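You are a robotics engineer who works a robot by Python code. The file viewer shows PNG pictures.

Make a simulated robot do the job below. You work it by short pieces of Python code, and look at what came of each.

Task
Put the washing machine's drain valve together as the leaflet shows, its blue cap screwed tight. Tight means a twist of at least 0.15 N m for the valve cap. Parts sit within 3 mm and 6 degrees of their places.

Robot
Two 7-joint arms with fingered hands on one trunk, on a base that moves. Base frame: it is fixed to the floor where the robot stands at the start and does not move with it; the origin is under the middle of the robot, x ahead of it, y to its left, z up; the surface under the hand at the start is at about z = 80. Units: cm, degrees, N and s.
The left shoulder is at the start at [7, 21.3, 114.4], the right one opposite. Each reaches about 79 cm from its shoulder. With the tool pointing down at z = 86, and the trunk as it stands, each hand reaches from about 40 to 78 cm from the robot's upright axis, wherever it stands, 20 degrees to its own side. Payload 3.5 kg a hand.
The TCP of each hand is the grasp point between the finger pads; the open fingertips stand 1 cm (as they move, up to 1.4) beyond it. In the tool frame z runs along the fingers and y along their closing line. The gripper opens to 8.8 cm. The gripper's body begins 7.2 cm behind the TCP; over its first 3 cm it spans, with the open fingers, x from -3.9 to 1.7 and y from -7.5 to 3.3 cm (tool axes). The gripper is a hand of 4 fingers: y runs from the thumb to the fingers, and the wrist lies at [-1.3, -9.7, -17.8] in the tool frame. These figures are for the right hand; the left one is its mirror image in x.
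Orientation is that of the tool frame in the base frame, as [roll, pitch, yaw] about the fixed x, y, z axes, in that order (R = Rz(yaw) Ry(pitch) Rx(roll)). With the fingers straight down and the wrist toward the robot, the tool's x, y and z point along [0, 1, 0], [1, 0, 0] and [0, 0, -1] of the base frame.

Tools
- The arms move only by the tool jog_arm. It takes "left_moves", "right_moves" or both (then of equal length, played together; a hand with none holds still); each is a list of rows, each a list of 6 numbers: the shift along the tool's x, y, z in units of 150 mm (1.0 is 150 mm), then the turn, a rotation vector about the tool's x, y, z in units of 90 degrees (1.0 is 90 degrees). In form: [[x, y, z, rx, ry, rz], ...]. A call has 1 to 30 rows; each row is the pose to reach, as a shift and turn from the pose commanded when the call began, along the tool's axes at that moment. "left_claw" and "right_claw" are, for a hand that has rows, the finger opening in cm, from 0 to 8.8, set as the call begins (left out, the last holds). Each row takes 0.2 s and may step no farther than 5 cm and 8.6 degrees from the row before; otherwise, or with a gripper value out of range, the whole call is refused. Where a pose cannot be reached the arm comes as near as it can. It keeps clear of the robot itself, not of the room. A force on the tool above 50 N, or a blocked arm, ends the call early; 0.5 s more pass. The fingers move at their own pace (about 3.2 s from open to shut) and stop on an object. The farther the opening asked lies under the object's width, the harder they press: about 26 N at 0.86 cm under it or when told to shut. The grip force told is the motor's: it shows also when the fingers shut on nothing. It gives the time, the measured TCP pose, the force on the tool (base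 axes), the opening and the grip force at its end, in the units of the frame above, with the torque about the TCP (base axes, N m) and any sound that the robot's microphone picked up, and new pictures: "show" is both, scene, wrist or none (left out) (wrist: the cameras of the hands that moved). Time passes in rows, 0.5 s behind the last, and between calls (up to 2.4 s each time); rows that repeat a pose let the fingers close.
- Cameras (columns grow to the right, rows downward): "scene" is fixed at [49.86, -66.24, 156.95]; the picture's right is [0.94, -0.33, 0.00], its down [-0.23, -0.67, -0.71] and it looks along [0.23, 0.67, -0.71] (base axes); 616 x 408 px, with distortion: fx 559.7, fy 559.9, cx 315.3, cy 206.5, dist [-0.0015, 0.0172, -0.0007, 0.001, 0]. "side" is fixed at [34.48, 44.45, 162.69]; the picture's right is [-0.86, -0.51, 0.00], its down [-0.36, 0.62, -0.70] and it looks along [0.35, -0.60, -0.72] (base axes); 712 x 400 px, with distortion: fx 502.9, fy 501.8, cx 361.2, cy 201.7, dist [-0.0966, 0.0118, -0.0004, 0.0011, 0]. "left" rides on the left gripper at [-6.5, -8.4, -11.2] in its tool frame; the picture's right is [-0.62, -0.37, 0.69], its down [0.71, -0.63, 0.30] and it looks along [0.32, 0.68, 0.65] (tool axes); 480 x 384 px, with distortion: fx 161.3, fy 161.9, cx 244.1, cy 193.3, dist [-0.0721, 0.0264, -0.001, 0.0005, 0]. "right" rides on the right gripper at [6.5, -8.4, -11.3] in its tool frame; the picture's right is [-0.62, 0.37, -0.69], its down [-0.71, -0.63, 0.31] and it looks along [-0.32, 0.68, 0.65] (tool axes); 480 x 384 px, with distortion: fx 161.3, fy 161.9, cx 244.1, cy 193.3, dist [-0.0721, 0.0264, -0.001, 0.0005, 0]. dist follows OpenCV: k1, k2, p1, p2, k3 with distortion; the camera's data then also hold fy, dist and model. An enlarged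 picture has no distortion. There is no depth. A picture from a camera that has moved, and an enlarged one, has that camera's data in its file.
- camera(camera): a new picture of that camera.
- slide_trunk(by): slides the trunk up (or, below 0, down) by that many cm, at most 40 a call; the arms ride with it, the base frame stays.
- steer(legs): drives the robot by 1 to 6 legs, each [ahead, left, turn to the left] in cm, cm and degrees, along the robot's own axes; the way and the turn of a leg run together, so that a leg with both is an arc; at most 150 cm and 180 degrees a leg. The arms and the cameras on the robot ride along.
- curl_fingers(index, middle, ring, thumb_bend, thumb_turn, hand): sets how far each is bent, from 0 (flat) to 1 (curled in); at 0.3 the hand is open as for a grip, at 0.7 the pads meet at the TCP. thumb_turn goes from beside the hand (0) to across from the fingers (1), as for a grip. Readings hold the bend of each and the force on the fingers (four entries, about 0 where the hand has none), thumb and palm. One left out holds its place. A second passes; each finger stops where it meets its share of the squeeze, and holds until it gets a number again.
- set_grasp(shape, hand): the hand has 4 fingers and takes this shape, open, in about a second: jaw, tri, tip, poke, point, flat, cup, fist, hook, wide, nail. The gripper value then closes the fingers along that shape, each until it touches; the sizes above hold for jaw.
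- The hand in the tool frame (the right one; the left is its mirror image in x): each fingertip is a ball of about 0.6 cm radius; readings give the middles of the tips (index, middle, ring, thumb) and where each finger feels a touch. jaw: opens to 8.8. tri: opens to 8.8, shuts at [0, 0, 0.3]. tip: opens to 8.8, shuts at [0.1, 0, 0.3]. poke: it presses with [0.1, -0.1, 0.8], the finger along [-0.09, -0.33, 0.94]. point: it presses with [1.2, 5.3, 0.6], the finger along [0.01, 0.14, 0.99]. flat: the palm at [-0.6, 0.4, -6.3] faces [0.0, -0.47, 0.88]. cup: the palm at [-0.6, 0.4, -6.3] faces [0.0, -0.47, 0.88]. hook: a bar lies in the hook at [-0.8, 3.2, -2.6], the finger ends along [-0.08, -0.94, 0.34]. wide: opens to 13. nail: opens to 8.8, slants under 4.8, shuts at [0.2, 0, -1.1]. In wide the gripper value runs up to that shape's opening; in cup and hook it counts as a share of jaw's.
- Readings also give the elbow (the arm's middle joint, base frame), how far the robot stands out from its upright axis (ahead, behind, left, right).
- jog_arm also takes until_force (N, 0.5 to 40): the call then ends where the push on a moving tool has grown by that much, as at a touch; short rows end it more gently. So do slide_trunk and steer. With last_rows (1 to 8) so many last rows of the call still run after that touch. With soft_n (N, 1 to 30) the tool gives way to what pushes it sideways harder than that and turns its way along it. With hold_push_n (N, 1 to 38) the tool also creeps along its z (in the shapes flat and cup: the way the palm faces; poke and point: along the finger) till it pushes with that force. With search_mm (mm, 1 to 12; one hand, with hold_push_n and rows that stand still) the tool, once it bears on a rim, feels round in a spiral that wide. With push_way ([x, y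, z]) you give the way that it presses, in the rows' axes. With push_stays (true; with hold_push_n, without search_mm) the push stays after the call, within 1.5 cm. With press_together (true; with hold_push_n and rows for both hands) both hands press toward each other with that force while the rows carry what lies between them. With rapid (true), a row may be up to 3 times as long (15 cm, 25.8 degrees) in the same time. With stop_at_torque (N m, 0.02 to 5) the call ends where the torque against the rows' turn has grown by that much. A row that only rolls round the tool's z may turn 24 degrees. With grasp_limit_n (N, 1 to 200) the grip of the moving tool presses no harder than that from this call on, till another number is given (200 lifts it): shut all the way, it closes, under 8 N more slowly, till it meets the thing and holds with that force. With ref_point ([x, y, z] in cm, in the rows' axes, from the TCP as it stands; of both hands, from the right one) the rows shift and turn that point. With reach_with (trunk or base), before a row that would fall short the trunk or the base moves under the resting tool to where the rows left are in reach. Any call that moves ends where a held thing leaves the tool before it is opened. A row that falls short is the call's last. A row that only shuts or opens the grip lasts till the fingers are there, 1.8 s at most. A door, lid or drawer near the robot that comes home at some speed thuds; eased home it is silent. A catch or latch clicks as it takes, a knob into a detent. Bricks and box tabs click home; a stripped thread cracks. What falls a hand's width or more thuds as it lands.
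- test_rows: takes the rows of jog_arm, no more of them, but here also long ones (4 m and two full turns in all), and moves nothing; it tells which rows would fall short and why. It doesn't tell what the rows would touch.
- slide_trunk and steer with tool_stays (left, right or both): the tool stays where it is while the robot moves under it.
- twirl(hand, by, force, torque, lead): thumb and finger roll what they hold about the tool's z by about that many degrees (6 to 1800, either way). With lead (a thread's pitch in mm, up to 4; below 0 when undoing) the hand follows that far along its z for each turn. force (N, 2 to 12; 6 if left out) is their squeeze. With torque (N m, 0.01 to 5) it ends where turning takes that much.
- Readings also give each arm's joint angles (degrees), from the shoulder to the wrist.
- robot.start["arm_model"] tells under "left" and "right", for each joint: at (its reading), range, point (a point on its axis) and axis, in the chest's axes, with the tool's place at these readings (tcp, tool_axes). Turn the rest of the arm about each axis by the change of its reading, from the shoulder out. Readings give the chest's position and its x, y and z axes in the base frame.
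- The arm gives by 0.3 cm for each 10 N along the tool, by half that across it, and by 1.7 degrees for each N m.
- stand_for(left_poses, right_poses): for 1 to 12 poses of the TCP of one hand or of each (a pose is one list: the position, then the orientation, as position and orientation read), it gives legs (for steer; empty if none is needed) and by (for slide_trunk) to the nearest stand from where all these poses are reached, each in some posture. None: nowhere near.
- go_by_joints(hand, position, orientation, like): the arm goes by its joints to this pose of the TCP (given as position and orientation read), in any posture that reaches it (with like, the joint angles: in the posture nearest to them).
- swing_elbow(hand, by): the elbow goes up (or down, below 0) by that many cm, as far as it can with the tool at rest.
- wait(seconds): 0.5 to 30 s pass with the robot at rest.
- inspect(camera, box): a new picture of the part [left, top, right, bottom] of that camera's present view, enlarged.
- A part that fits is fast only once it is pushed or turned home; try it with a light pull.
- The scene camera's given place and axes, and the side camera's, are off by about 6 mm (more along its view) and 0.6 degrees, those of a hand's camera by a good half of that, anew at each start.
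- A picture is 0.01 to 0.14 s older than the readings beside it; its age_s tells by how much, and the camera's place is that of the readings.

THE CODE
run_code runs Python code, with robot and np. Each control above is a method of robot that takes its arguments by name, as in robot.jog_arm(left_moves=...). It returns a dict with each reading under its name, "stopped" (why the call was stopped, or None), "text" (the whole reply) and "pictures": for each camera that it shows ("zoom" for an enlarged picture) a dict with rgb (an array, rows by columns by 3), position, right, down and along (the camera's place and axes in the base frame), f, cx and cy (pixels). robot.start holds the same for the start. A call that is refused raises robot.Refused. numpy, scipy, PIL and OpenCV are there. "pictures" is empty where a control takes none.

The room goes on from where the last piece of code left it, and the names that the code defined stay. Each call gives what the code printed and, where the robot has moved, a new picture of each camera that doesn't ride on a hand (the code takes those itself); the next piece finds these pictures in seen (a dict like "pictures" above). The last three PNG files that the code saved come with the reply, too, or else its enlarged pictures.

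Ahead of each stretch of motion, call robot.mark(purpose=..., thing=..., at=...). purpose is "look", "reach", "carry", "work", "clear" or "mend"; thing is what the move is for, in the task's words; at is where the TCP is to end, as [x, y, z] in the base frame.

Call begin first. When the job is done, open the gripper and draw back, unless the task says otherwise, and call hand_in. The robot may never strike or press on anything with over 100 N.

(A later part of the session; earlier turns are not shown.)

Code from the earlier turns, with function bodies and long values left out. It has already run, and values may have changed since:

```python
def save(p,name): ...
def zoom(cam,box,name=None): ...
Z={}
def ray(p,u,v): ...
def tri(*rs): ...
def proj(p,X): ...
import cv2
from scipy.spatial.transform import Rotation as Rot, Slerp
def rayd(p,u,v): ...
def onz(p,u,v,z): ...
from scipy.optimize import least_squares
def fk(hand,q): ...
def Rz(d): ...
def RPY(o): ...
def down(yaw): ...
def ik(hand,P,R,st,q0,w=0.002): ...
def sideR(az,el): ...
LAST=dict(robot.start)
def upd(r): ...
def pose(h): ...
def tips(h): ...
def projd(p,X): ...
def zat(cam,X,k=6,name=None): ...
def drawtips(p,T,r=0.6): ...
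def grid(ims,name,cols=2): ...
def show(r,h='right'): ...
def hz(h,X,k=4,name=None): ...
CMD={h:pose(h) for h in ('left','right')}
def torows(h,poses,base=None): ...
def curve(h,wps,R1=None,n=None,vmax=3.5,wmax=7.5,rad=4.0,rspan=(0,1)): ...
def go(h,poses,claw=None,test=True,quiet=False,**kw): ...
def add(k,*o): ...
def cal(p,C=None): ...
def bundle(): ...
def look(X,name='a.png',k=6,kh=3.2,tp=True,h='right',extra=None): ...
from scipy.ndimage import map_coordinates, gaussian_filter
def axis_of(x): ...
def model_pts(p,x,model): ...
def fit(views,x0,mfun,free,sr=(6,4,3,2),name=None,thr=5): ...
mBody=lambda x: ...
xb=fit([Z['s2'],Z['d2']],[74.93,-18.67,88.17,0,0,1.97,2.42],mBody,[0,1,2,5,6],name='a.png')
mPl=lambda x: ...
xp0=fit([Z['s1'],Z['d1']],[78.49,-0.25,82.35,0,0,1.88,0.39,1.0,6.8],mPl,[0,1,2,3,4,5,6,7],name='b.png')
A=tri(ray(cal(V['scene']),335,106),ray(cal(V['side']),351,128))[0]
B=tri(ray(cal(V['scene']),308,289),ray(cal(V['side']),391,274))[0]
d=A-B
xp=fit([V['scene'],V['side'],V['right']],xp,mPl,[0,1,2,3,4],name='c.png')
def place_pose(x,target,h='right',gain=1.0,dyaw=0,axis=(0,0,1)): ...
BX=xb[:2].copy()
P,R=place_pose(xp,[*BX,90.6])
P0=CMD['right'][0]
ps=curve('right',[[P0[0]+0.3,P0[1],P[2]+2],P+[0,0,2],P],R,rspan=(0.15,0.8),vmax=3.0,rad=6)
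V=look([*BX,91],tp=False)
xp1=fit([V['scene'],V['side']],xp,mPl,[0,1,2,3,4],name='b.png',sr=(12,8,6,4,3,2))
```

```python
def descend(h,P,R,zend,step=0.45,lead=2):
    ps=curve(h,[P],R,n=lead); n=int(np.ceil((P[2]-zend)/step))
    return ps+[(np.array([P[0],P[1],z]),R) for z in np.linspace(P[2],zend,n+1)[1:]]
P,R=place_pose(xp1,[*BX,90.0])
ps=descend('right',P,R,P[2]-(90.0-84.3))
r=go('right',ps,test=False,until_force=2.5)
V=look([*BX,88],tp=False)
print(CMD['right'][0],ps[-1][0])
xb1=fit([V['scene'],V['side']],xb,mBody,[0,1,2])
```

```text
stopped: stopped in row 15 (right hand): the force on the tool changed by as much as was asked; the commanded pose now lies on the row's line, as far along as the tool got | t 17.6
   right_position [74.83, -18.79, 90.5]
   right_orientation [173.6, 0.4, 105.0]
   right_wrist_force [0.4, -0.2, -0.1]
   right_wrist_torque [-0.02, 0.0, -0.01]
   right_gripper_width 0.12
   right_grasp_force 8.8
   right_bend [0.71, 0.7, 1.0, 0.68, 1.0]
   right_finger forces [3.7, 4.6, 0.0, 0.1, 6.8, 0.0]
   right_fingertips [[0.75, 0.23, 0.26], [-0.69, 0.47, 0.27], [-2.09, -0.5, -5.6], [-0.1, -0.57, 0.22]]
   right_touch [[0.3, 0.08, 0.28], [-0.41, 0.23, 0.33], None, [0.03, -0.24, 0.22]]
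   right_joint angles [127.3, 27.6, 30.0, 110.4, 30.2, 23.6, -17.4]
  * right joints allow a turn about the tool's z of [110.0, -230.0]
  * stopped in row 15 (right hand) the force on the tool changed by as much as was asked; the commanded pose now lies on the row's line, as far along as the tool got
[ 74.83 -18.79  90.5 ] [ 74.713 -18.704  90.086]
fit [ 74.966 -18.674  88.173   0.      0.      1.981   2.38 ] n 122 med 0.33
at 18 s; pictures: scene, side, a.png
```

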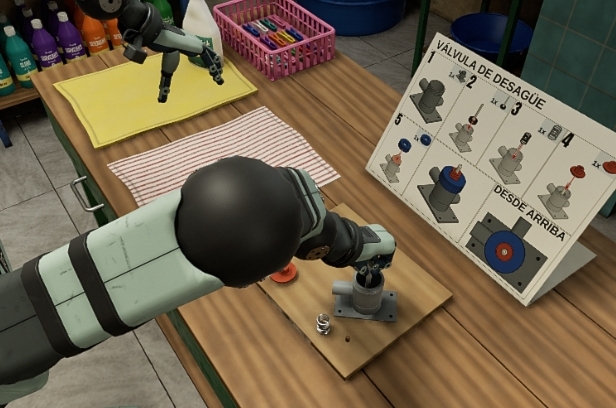

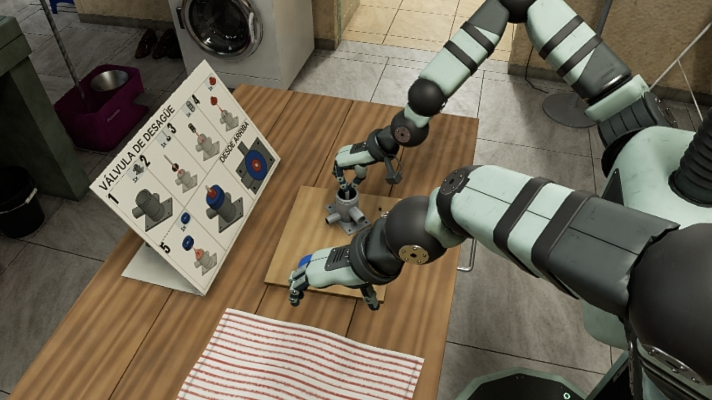

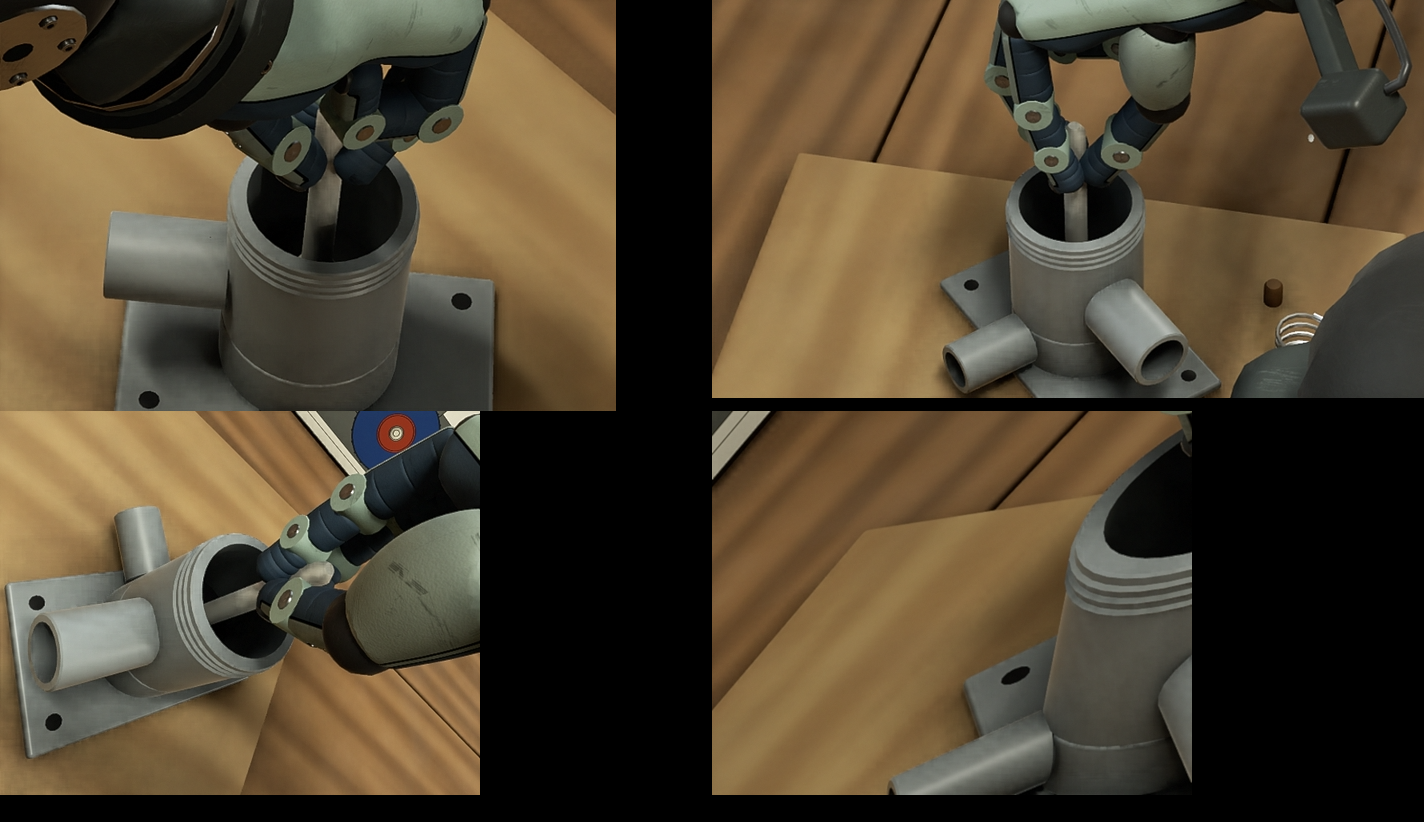

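```python
mSp=lambda x:[('c',0,x[5],'back'),('c',-x[6],x[5],'front'),('l',-0.1,-2.6,x[5],25)]
xs=fit([Z['s2'],Z['d2']],[66.85,-20.78,83.83,0,0,1.02,2.75],mSp,[0,1,2,5,6],name='b.png',sr=(4,3,2))
robot.mark(purpose='clear',thing='plunger',at=[74.8,-18.8,94.5])
r=go('right',[CMD['right']],claw=2.0,test=False,quiet=True); print(LAST['right_gripper_width'],LAST['clock'])
robot.mark(purpose='reach',thing='spring',at=[float(xs[0]),float(xs[1]),83.45])
P0=CMD['right'][0]
ps=curve('right',[[P0[0],P0[1],95.3],[xs[0],xs[1],95.3],[xs[0],xs[1],86.2]],down(70),rspan=(0.15,0.8),vmax=2.5,rad=3.5)
r=go('right',ps,claw=3.4)
V=look([xs[0],xs[1],84.5])
V2={c:zat(c,[*BX,89]) for c in('scene','side')}
mSt=lambda x:[('l',-0.6,-4.0,0.405,30)]
xst=fit(list(V2.values()),[*BX,91.8,0,0],mSt,[0,1,3,4],name='c.png')
```

```text
fit [ 66.836 -20.796  83.907   0.      0.      0.915   2.569] n 138 med 0.58
2.08 18.7
test: every row is in reach
right fingertips at the last pose, as now bent (base frame): [[68.6, -20.5, 85.9], [68.0, -21.9, 85.9], [65.5, -22.5, 90.9], [65.2, -20.1, 85.9]]
stopped: None | t 21.5
   right_position [66.79, -20.71, 86.37]
   right_orientation [-179.9, 0.1, 70.1]
   right_wrist_force [-0.9, 0.3, -0.1]
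   right_wrist_torque [0.02, 0.0, 0.02]
   right_gripper_width 3.3
   right_grasp_force 0.2
   right_bend [0.55, 0.55, 0.95, 0.55, 1.0]
   right_finger forces [0.0, 0.1, 0.0, 0.0, 0.1, 0.0]
   right_fingertips [[0.85, 2.29, 0.24], [-0.7, 2.25, 0.27], [-2.06, -0.54, -4.66], [0.08, -2.48, 0.28]]
   right_joint angles [122.9, 10.8, 34.1, 118.0, 58.8, 18.2, 42.7]
  * right joints allow a turn about the tool's z of [190.0, -250.0]
fit [ 75.001 -18.613  91.8     0.002  -0.005] n 120 med 0.24
at 22 s; pictures: scene, side, b.png, a.png, c.png
```

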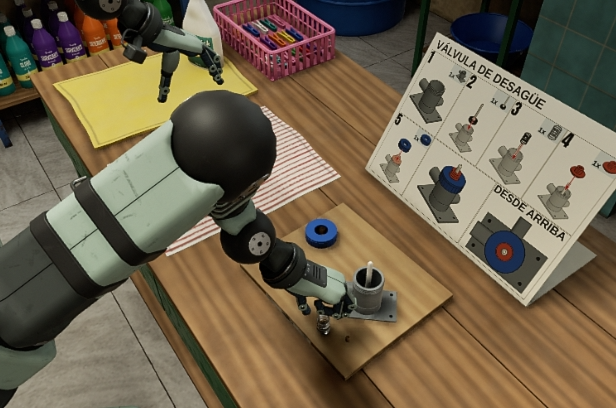

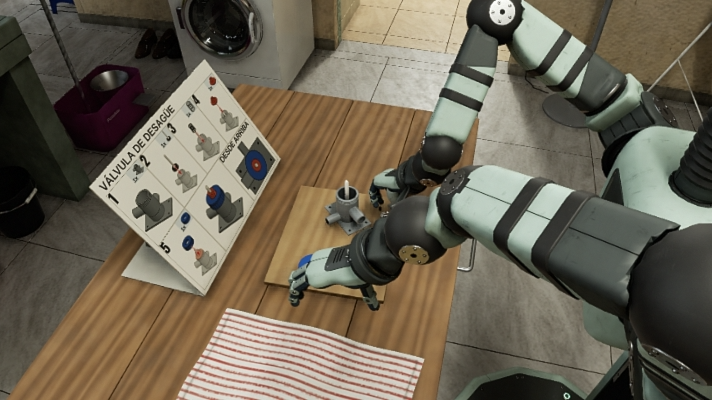

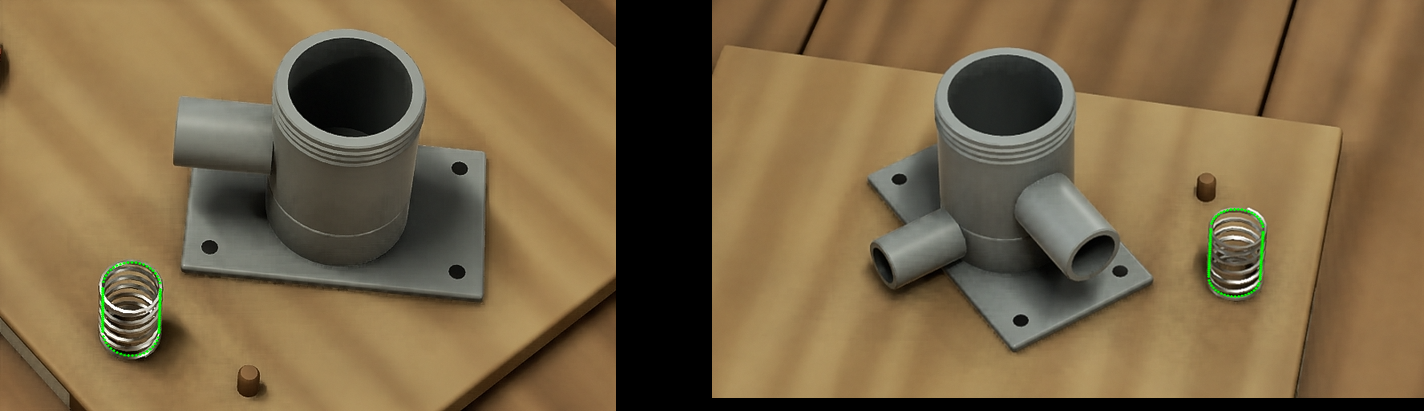

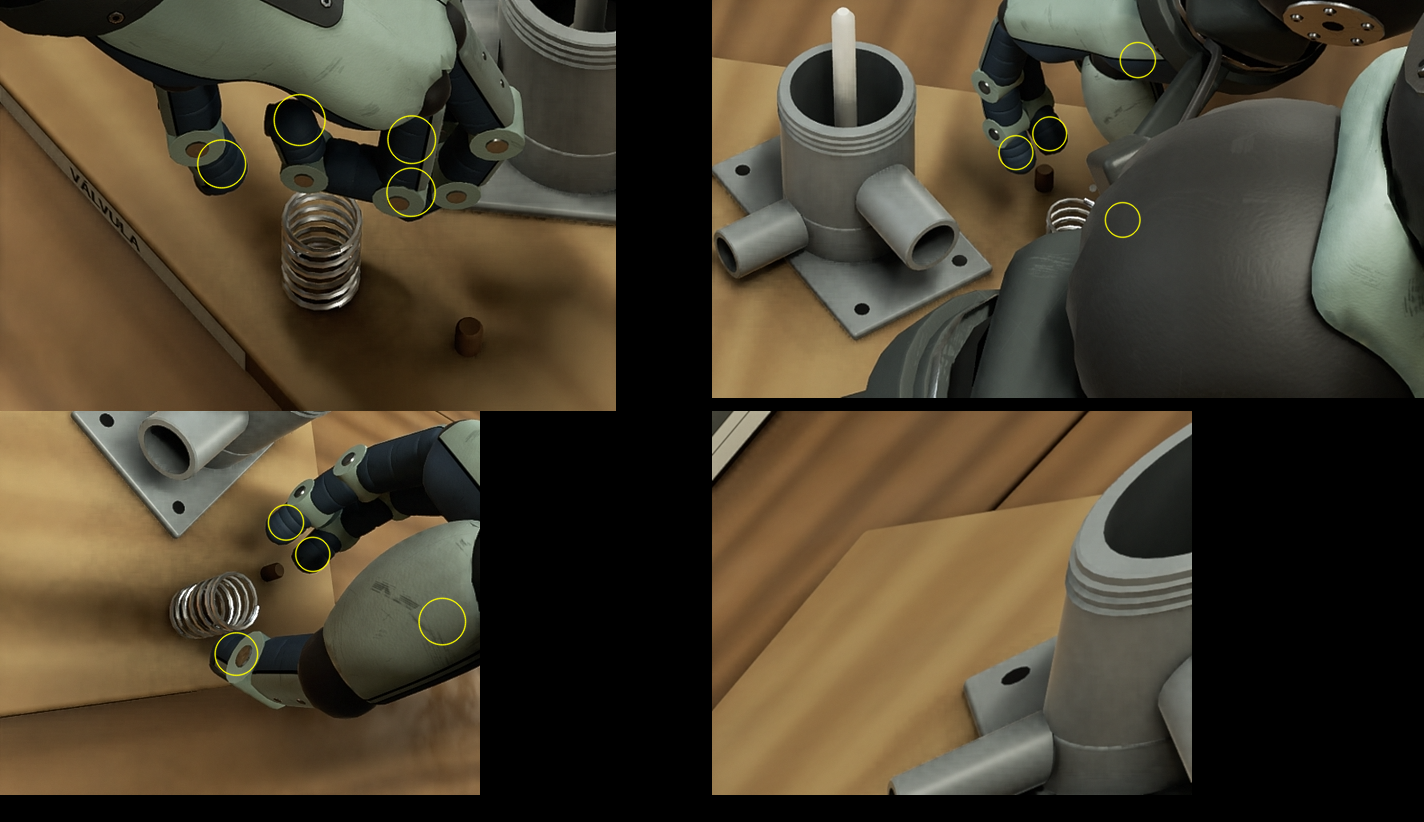

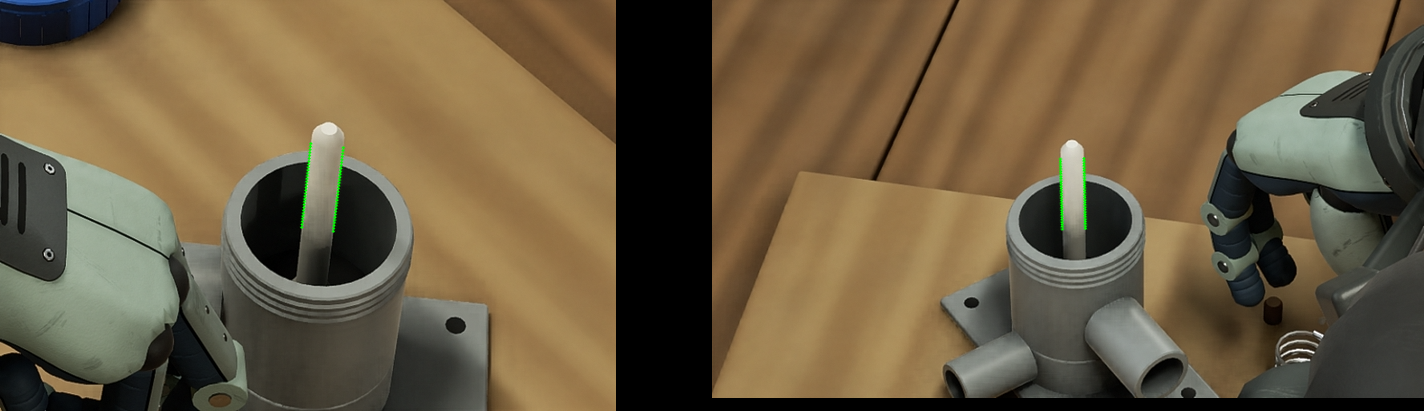

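```python
print('stem top',tri(ray(cal(V2['scene']),329,129),ray(cal(V2['side']),360,144)))
def tgt(h,X): return CMD[h][0]+np.array(X)-pose(h)[0]
ps=curve('right',[tgt('right',[66.80,-20.80,83.45])],n=5)
r=go('right',ps,claw=2.9,test=False,quiet=True); print(LAST['right_position'],LAST['right_wrist_force'],LAST['right_finger forces'])
r=go('right',[CMD['right']]*2,claw=0,test=False,grasp_limit_n=6)
V=look([xs[0],xs[1],83],tp=False)
```

```text
stem top (array([ 74.998, -18.632,  91.857]), [0.009, 0.009])
[66.72, -20.77, 83.12] [-0.6, 0.1, 0.1] [0.1, 0.1, 0.0, 0.1, 0.0, 0.0]
stopped: None | t 24.8
   right_position [66.71, -20.78, 83.13]
   right_orientation [-179.9, 0.1, 70.1]
   right_wrist_force [-0.2, 0.1, 0.0]
   right_mean force [0.13, 0.07, -0.07]
   right_wrist_torque [0.02, 0.0, 0.01]
   right_gripper_width 1.54
   right_grasp_force 4.8
   right_bend [0.65, 0.63, 0.99, 0.63, 1.0]
   right_finger forces [1.6, 2.0, 0.0, 0.1, 3.6, 0.0]
   right_fingertips [[0.71, 1.2, 0.29], [-0.81, 1.32, 0.29], [-2.04, -0.59, -5.1], [-0.02, -1.4, 0.26]]
   right_touch [[0.52, 0.77, 0.28], [-0.48, 1.06, 0.31], None, [0.01, -0.96, 0.24]]
   right_joint angles [117.8, 9.3, 32.3, 115.5, 57.3, 21.7, 43.4]
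  * right joints allow a turn about the tool's z of [200.0, -250.0]
at 25 s; pictures: scene, side, a.png
```

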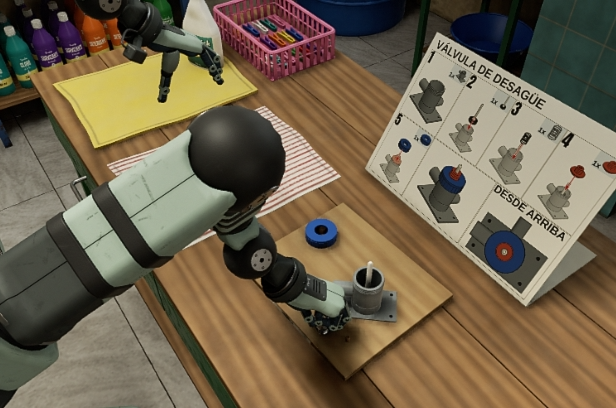

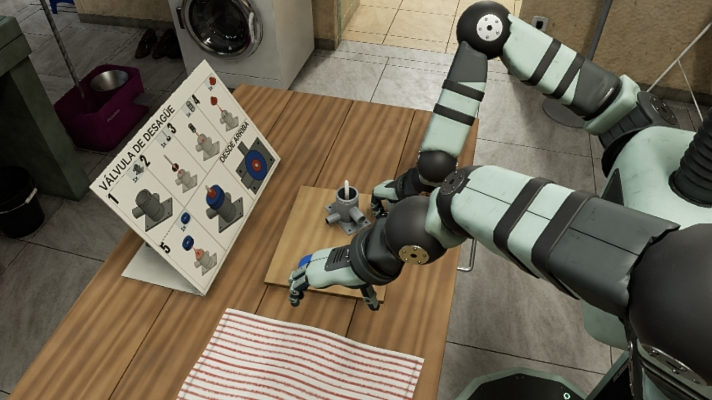

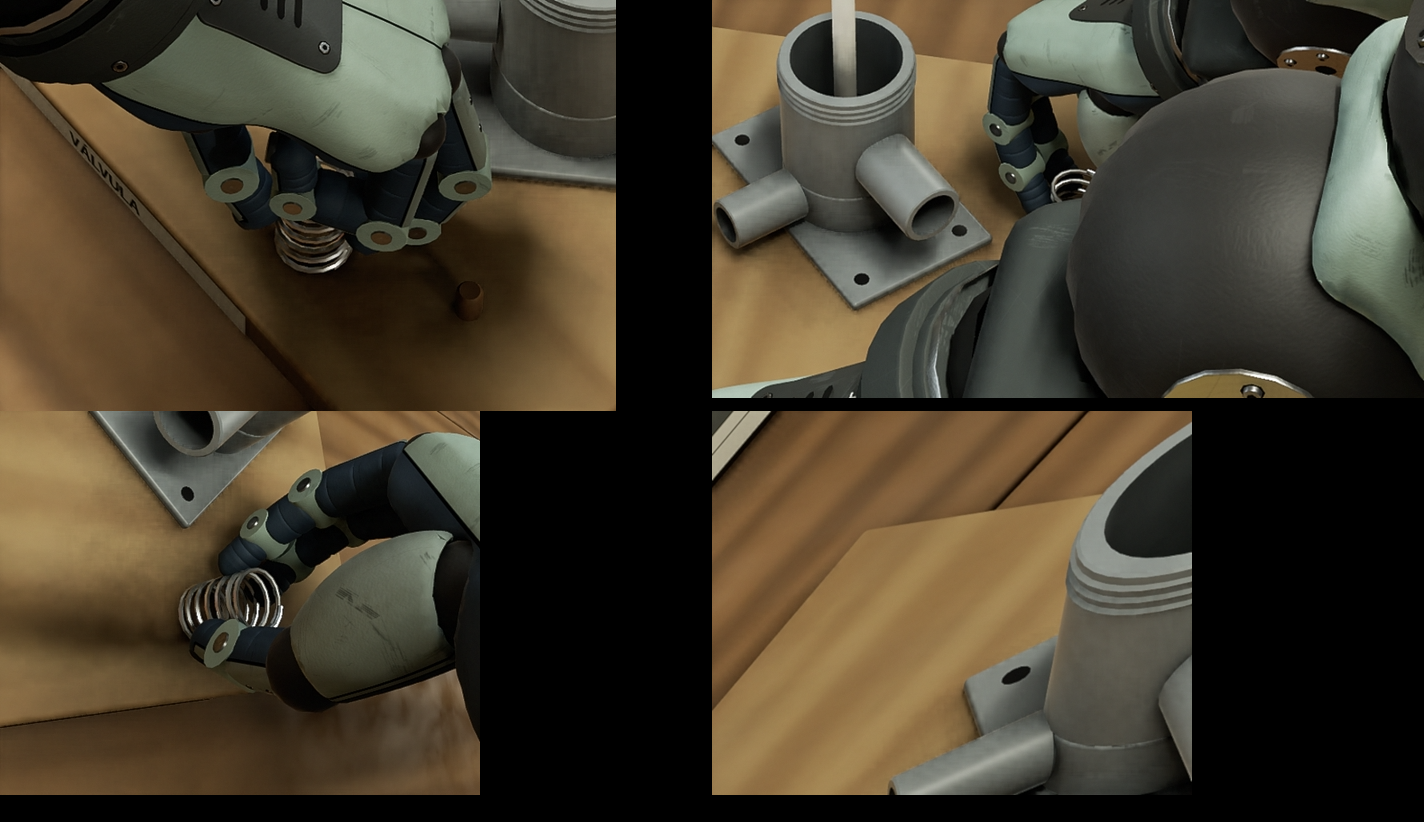

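```python
ST=np.array([75.0,-18.625]); 
robot.mark(purpose='carry',thing='spring onto the plunger stem',at=[75.0,-18.6,89.3])
P0=CMD['right'][0]
ps=curve('right',[[P0[0],P0[1],96.0],[75.03,-18.6,95.1]],down(100),rspan=(0.25,1.0),vmax=2.5,rad=5)
r=go('right',ps)
V=look([*ST,92.5],tp=False,kh=4)
```

```text
test: every row is in reach
right fingertips at the last pose, as now bent (base frame): [[76.1, -17.6, 94.7], [76.4, -19.0, 94.7], [74.8, -20.7, 100.1], [73.6, -18.7, 94.8]]
stopped: None | t 27.7
   right_position [75.17, -18.42, 95.09]
   right_orientation [-179.8, -0.1, 100.1]
   right_wrist_force [0.7, 0.6, -0.7]
   right_wrist_torque [0.0, -0.01, 0.0]
   right_gripper_width 1.58
   right_grasp_force 5.7
   right_bend [0.65, 0.64, 1.0, 0.63, 1.0]
   right_finger forces [2.2, 3.5, 0.1, 0.0, 5.0, 0.0]
   right_fingertips [[0.71, 1.2, 0.29], [-0.81, 1.32, 0.29], [-2.14, -0.38, -5.47], [-0.02, -1.4, 0.26]]
   right_touch [[0.53, 0.94, 0.26], [-0.51, 0.97, 0.32], None, [-0.01, -0.99, 0.17]]
   right_joint angles [133.3, 24.8, 32.8, 105.7, 38.5, 7.7, -11.1]
  * right joints allow a turn about the tool's z of [90.0, -160.0]
at 28 s; pictures: scene, side, a.png
```

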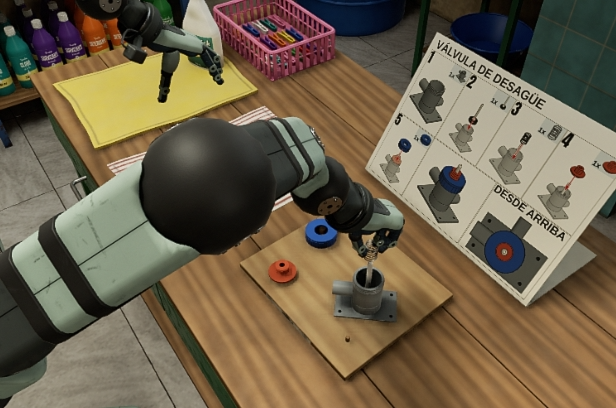

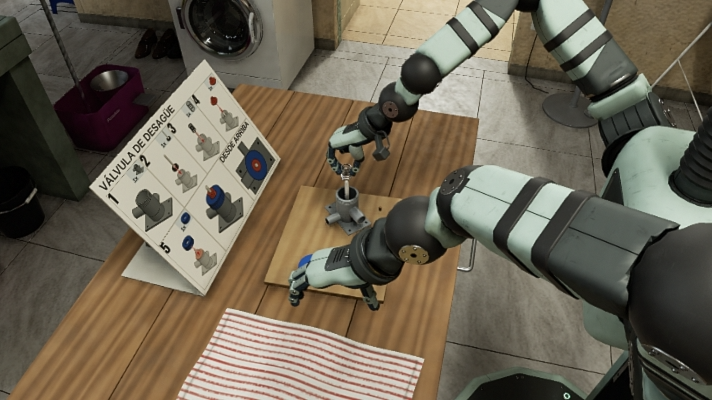

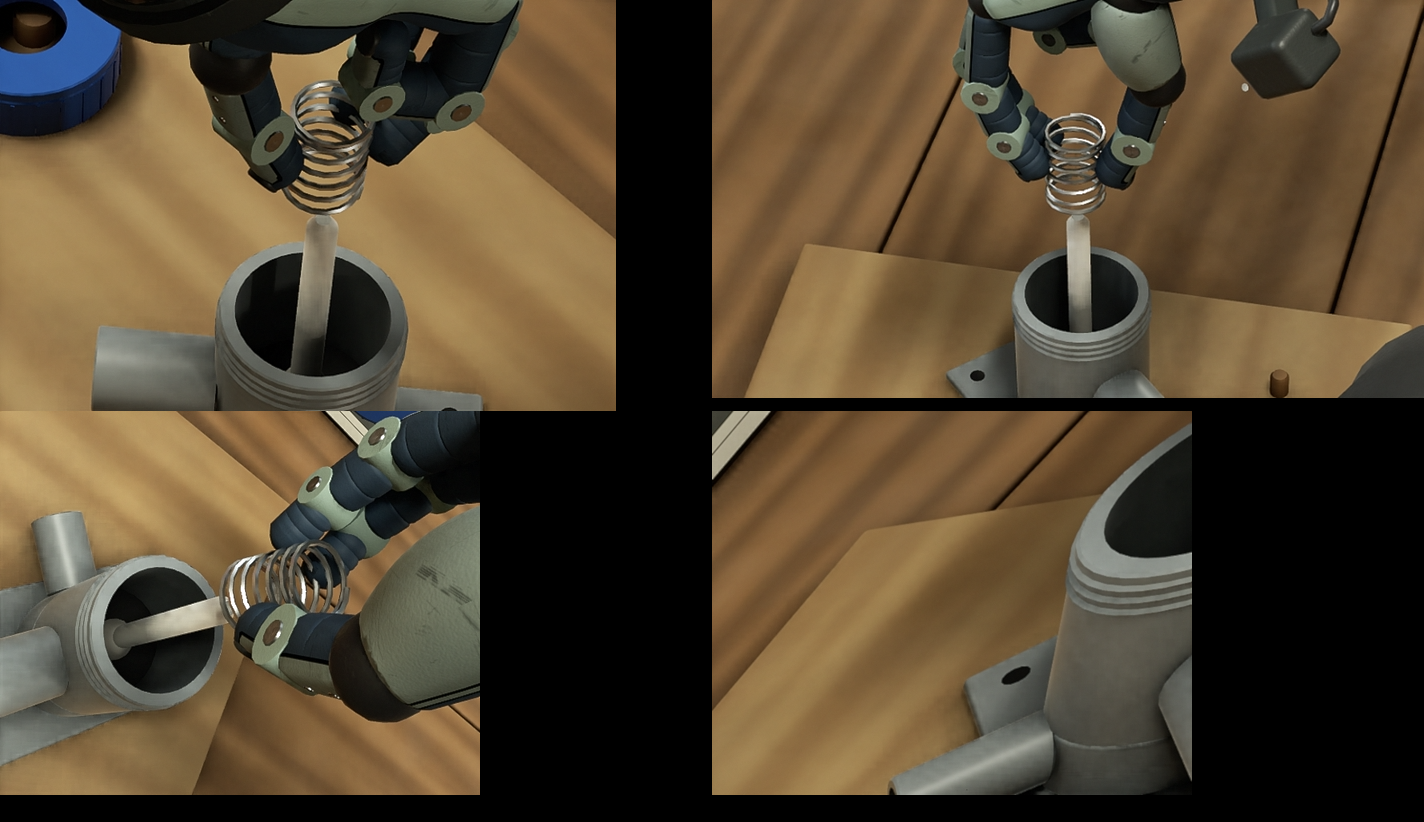

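```python
A=tri(ray(cal(V['scene']),334,112),ray(cal(V['side']),363.5,134));B=tri(ray(cal(V['scene']),323,184),ray(cal(V['side']),364,193)); print(A,B)
d=A[0]-B[0]
x=fit([V['scene'],V['side']],[*A[0],d[0]/d[2],d[1]/d[2],1.0,2.75],mSp,[0,1,2,3,4],name='b.png',sr=(3,2))
```

```text
(array([ 74.996, -18.528,  95.752]), [0.054, 0.054]) (array([ 74.966, -18.489,  93.081]), [0.008, 0.008])
fit [ 74.992 -18.586  95.793   0.013  -0.074   1.      2.75 ] n 120 med 0.71
at 28 s; pictures: b.png
```

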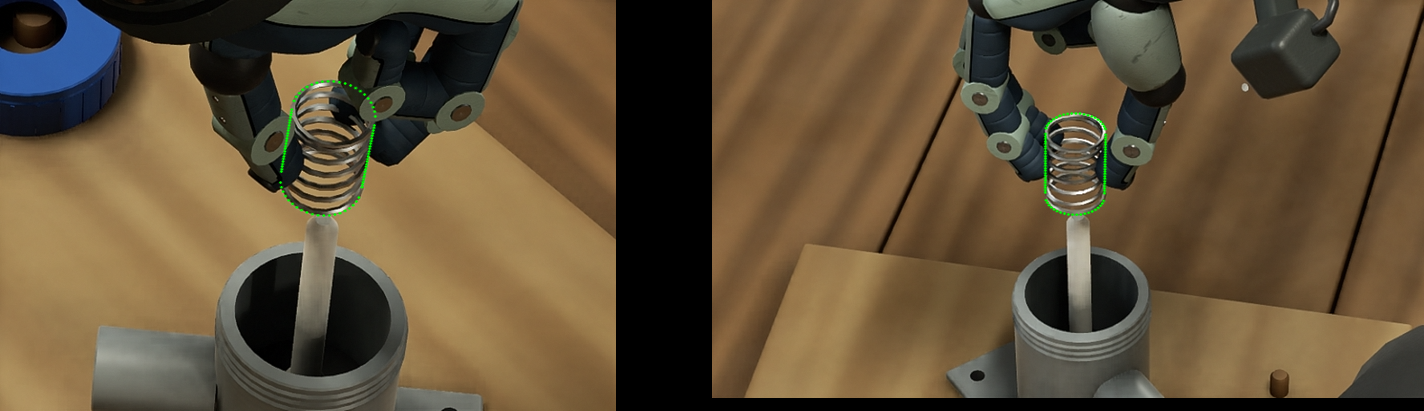

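```python
P=CMD['right'][0]+[0.02,-0.14,-0.8]
ps=descend('right',P,CMD['right'][1],89.55)
r=go('right',ps,test=False,until_force=2.5)
V=look([*ST,89],tp=False,kh=4)
```

```text
stopped: None | t 30.7
   right_position [75.03, -18.83, 89.52]
   right_orientation [-179.8, -0.1, 100.1]
   right_wrist_force [0.3, -0.6, -0.3]
   right_wrist_torque [-0.02, -0.02, -0.02]
   right_gripper_width 1.49
   right_grasp_force 5.9
   right_bend [0.63, 0.64, 1.0, 0.63, 1.0]
   right_finger forces [1.9, 2.9, 0.0, 0.0, 4.4, 0.0]
   right_fingertips [[0.75, 1.38, 0.29], [-0.78, 1.29, 0.3], [-2.14, -0.38, -5.47], [0.09, -1.32, 0.24]]
   right_touch [[0.56, 0.92, 0.24], [-0.5, 0.98, 0.27], None, [-0.01, -0.92, 0.25]]
   right_joint angles [125.6, 24.0, 30.7, 104.7, 34.2, 14.6, -11.3]
  * right joints allow a turn about the tool's z of [90.0, -160.0]
at 31 s; pictures: scene, side, a.png
```

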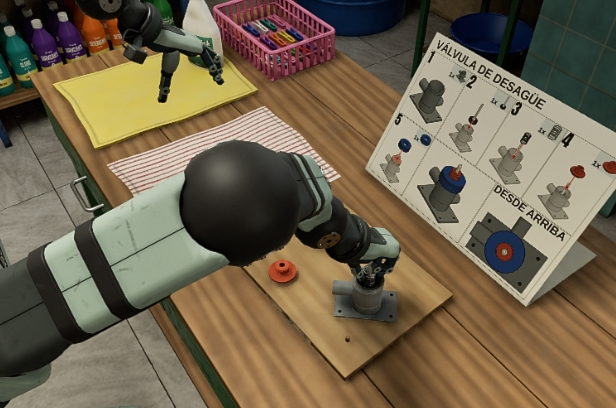

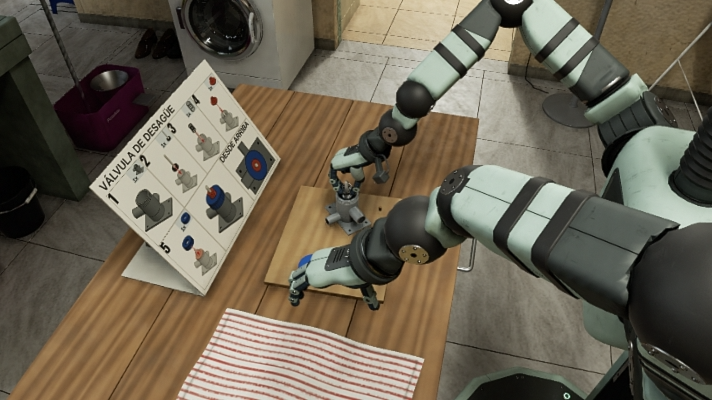

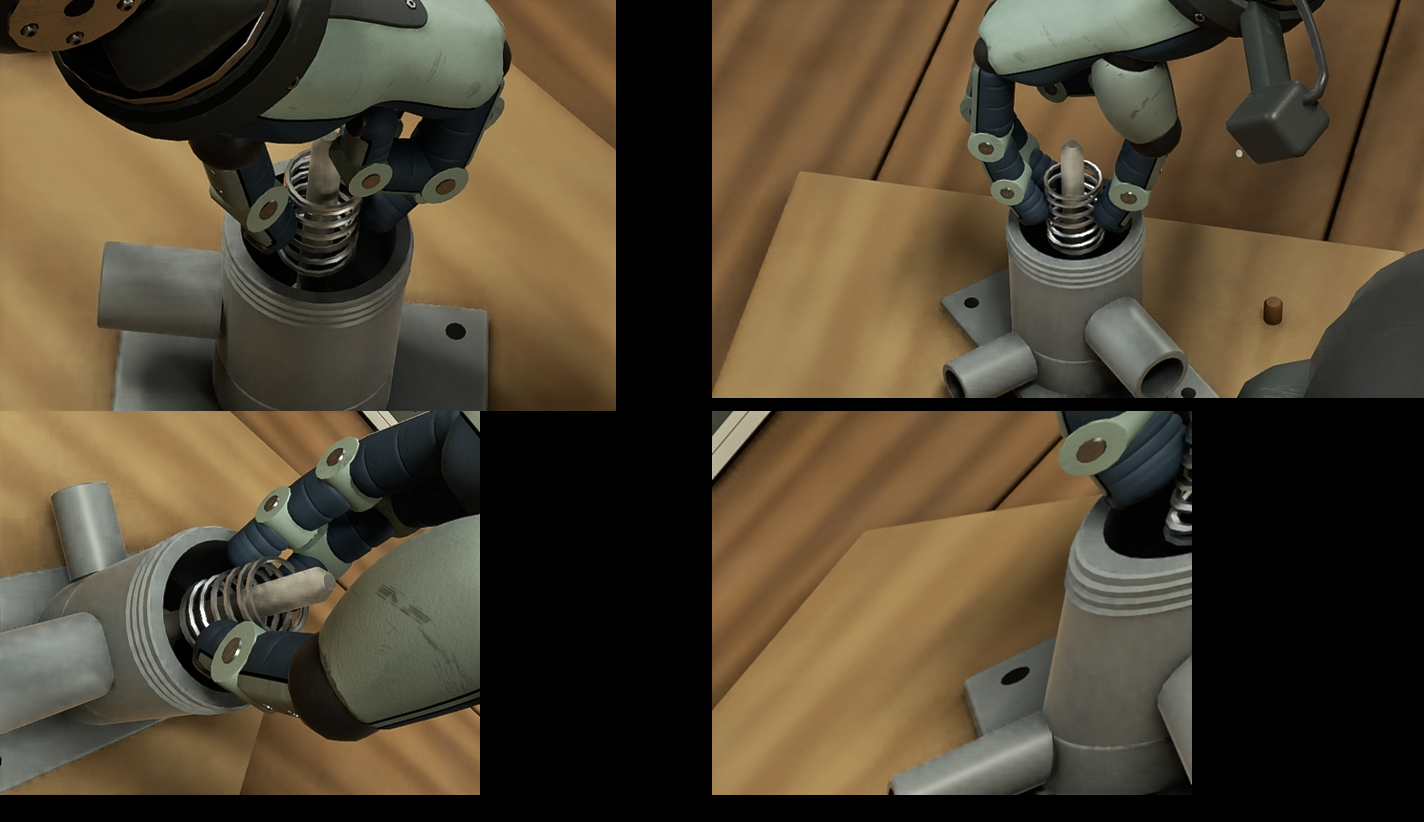

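```python
robot.mark(purpose='clear',thing='spring',at=[75.0,-18.7,94.5])
r=go('right',[CMD['right']],claw=3.3,test=False)
V=look([*ST,87.5],tp=False,kh=5)
mRed=lambda x:[('c',0,x[5],'all'),('c',0,x[6],'front'),('c',-x[7],x[8],'all')]
xr=fit([Z['s3'],Z['d3']],[63.95,-8.29,83.72,0,0,0.47,1.12,1.7,2.36],mRed,[0,1,2,3,4,5,6,7,8],name='b.png')
```

```text
stopped: None | t 32.2
   right_position [75.02, -18.83, 89.55]
   right_orientation [-179.8, -0.1, 100.1]
   right_wrist_force [0.6, 0.4, -0.1]
   right_mean force [0.11, -0.07, -0.03]
   right_wrist_torque [-0.03, 0.0, 0.0]
   right_gripper_width 3.2
   right_grasp_force 0.1
   right_bend [0.54, 0.55, 0.96, 0.56, 1.0]
   right_finger forces [0.0, 0.0, 0.0, 0.0, 0.0, 0.0]
   right_fingertips [[0.77, 2.32, 0.37], [-0.78, 2.16, 0.33], [-1.97, -0.56, -4.75], [0.04, -2.33, 0.27]]
   right_joint angles [125.7, 24.0, 30.7, 104.7, 34.2, 14.5, -11.3]
  * right joints allow a turn about the tool's z of [90.0, -160.0]
fit [63.933 -8.297 83.74   0.003 -0.001  0.466  1.134  1.624  2.374] n 217 med 0.02
at 32 s; pictures: scene, side, a.png, b.png
```

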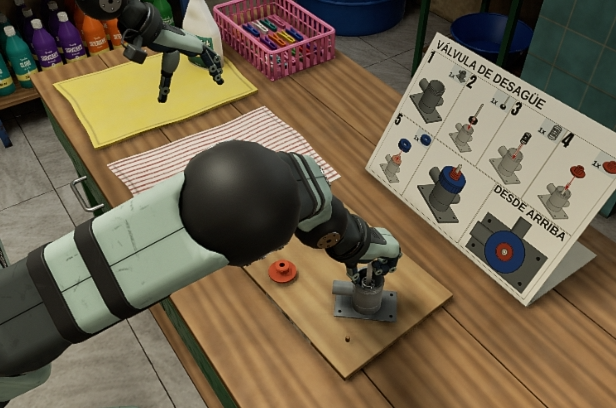

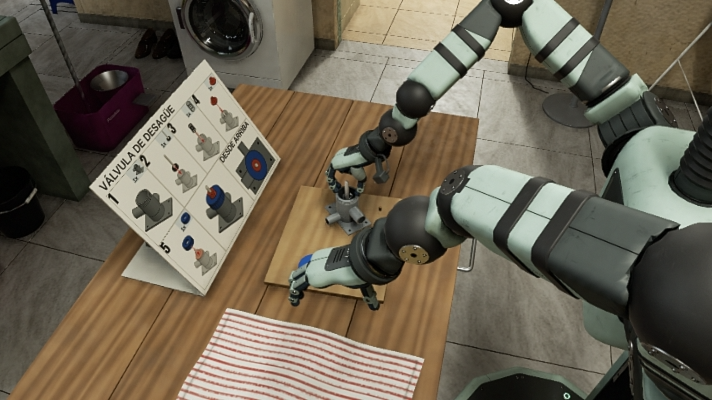

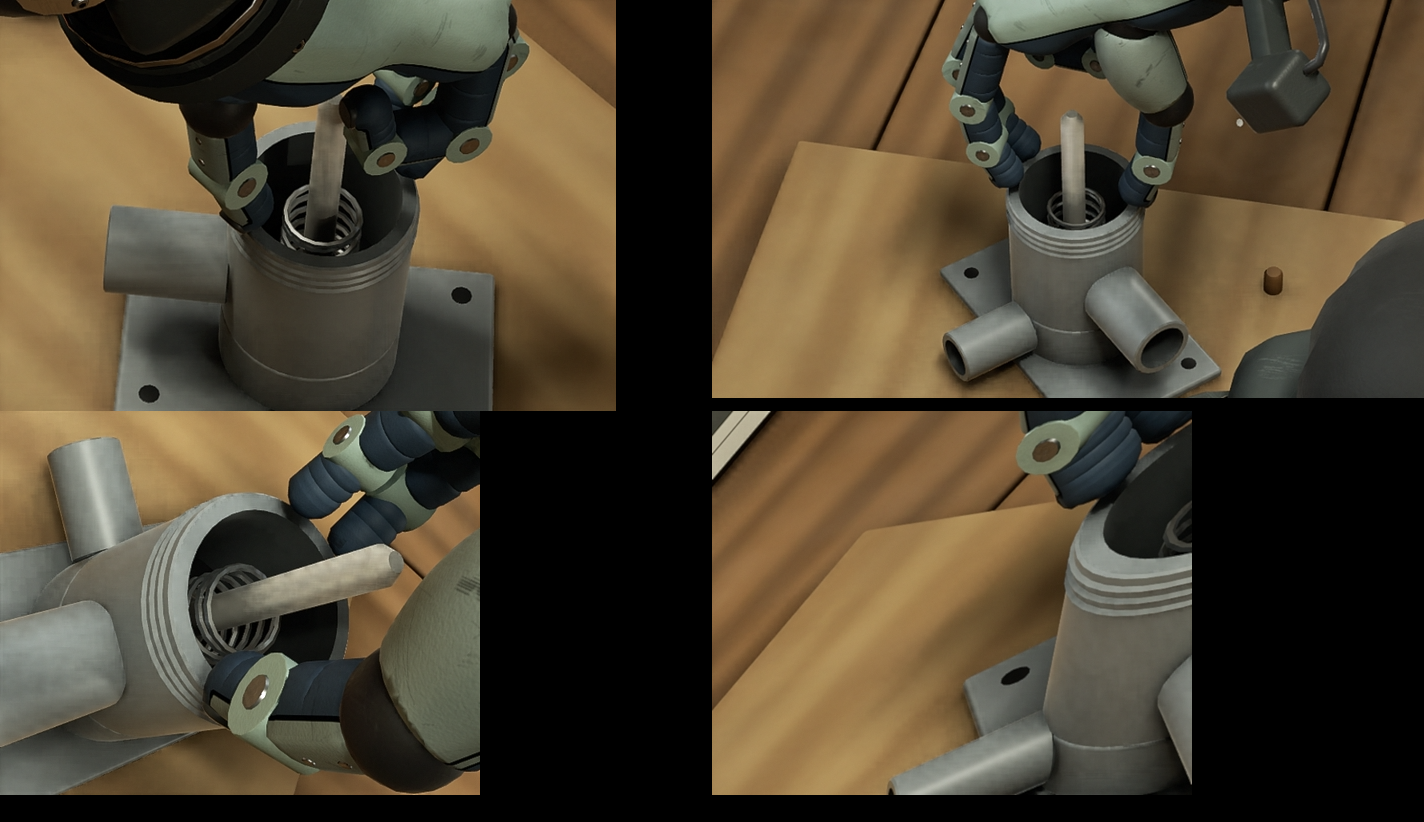

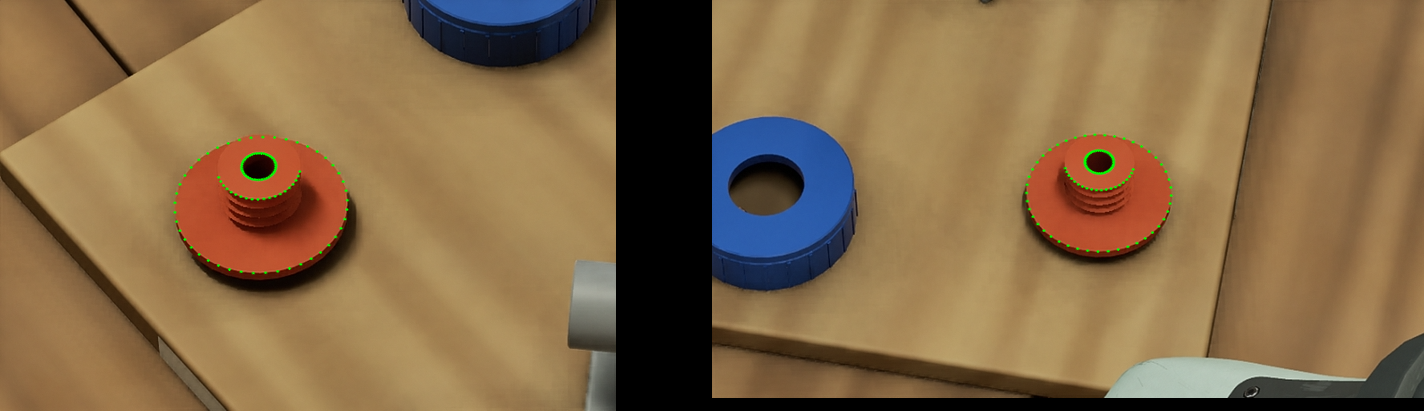

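```python
print('spring top',tri(ray(cal(V['scene']),322.5,216),ray(cal(V['side']),364,208)))
robot.mark(purpose='reach',thing='red diaphragm',at=[63.93,-8.3,83.4])
P0=CMD['right'][0]
ps=curve('right',[[P0[0],P0[1],96.0],[63.93,-8.3,93],[63.93,-8.3,85.6]],down(100),vmax=2.8,rad=3.2)
r=go('right',ps,claw=3.5)
V=look([63.93,-8.3,84],kh=4)
x=fit([V['right']],xr,mRed,[0,1,2],sr=(10,6,4,2),name='b.png')
```

```text
spring top (array([ 74.969, -18.705,  87.225]), [0.004, 0.004])
test: every row is in reach
right fingertips at the last pose, as now bent (base frame): [[66.0, -7.0, 85.2], [66.2, -8.5, 85.3], [63.7, -10.4, 90.4], [61.6, -8.6, 85.3]]
stopped: None | t 35.5
   right_position [63.93, -8.23, 85.53]
   right_orientation [-179.8, -0.1, 100.1]
   right_wrist_force [-0.2, -0.6, -0.6]
   right_wrist_torque [0.0, 0.02, 0.01]
   right_gripper_width 3.43
   right_grasp_force 0.0
   right_bend [0.54, 0.54, 0.95, 0.54, 1.0]
   right_finger forces [0.0, 0.0, 0.1, 0.0, 0.0, 0.1]
   right_fingertips [[0.78, 2.39, 0.42], [-0.71, 2.35, 0.29], [-2.12, -0.6, -4.6], [-0.01, -2.29, 0.15]]
   right_joint angles [120.3, 2.0, 40.9, 113.9, 48.4, 23.3, 20.5]
  * right joints allow a turn about the tool's z of [80.0, -220.0]
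fit [64.039 -8.219 83.537  0.003 -0.001  0.466  1.134  1.624  2.374] n 99 med 0.21
at 36 s; pictures: scene, side, a.png, b.png
```

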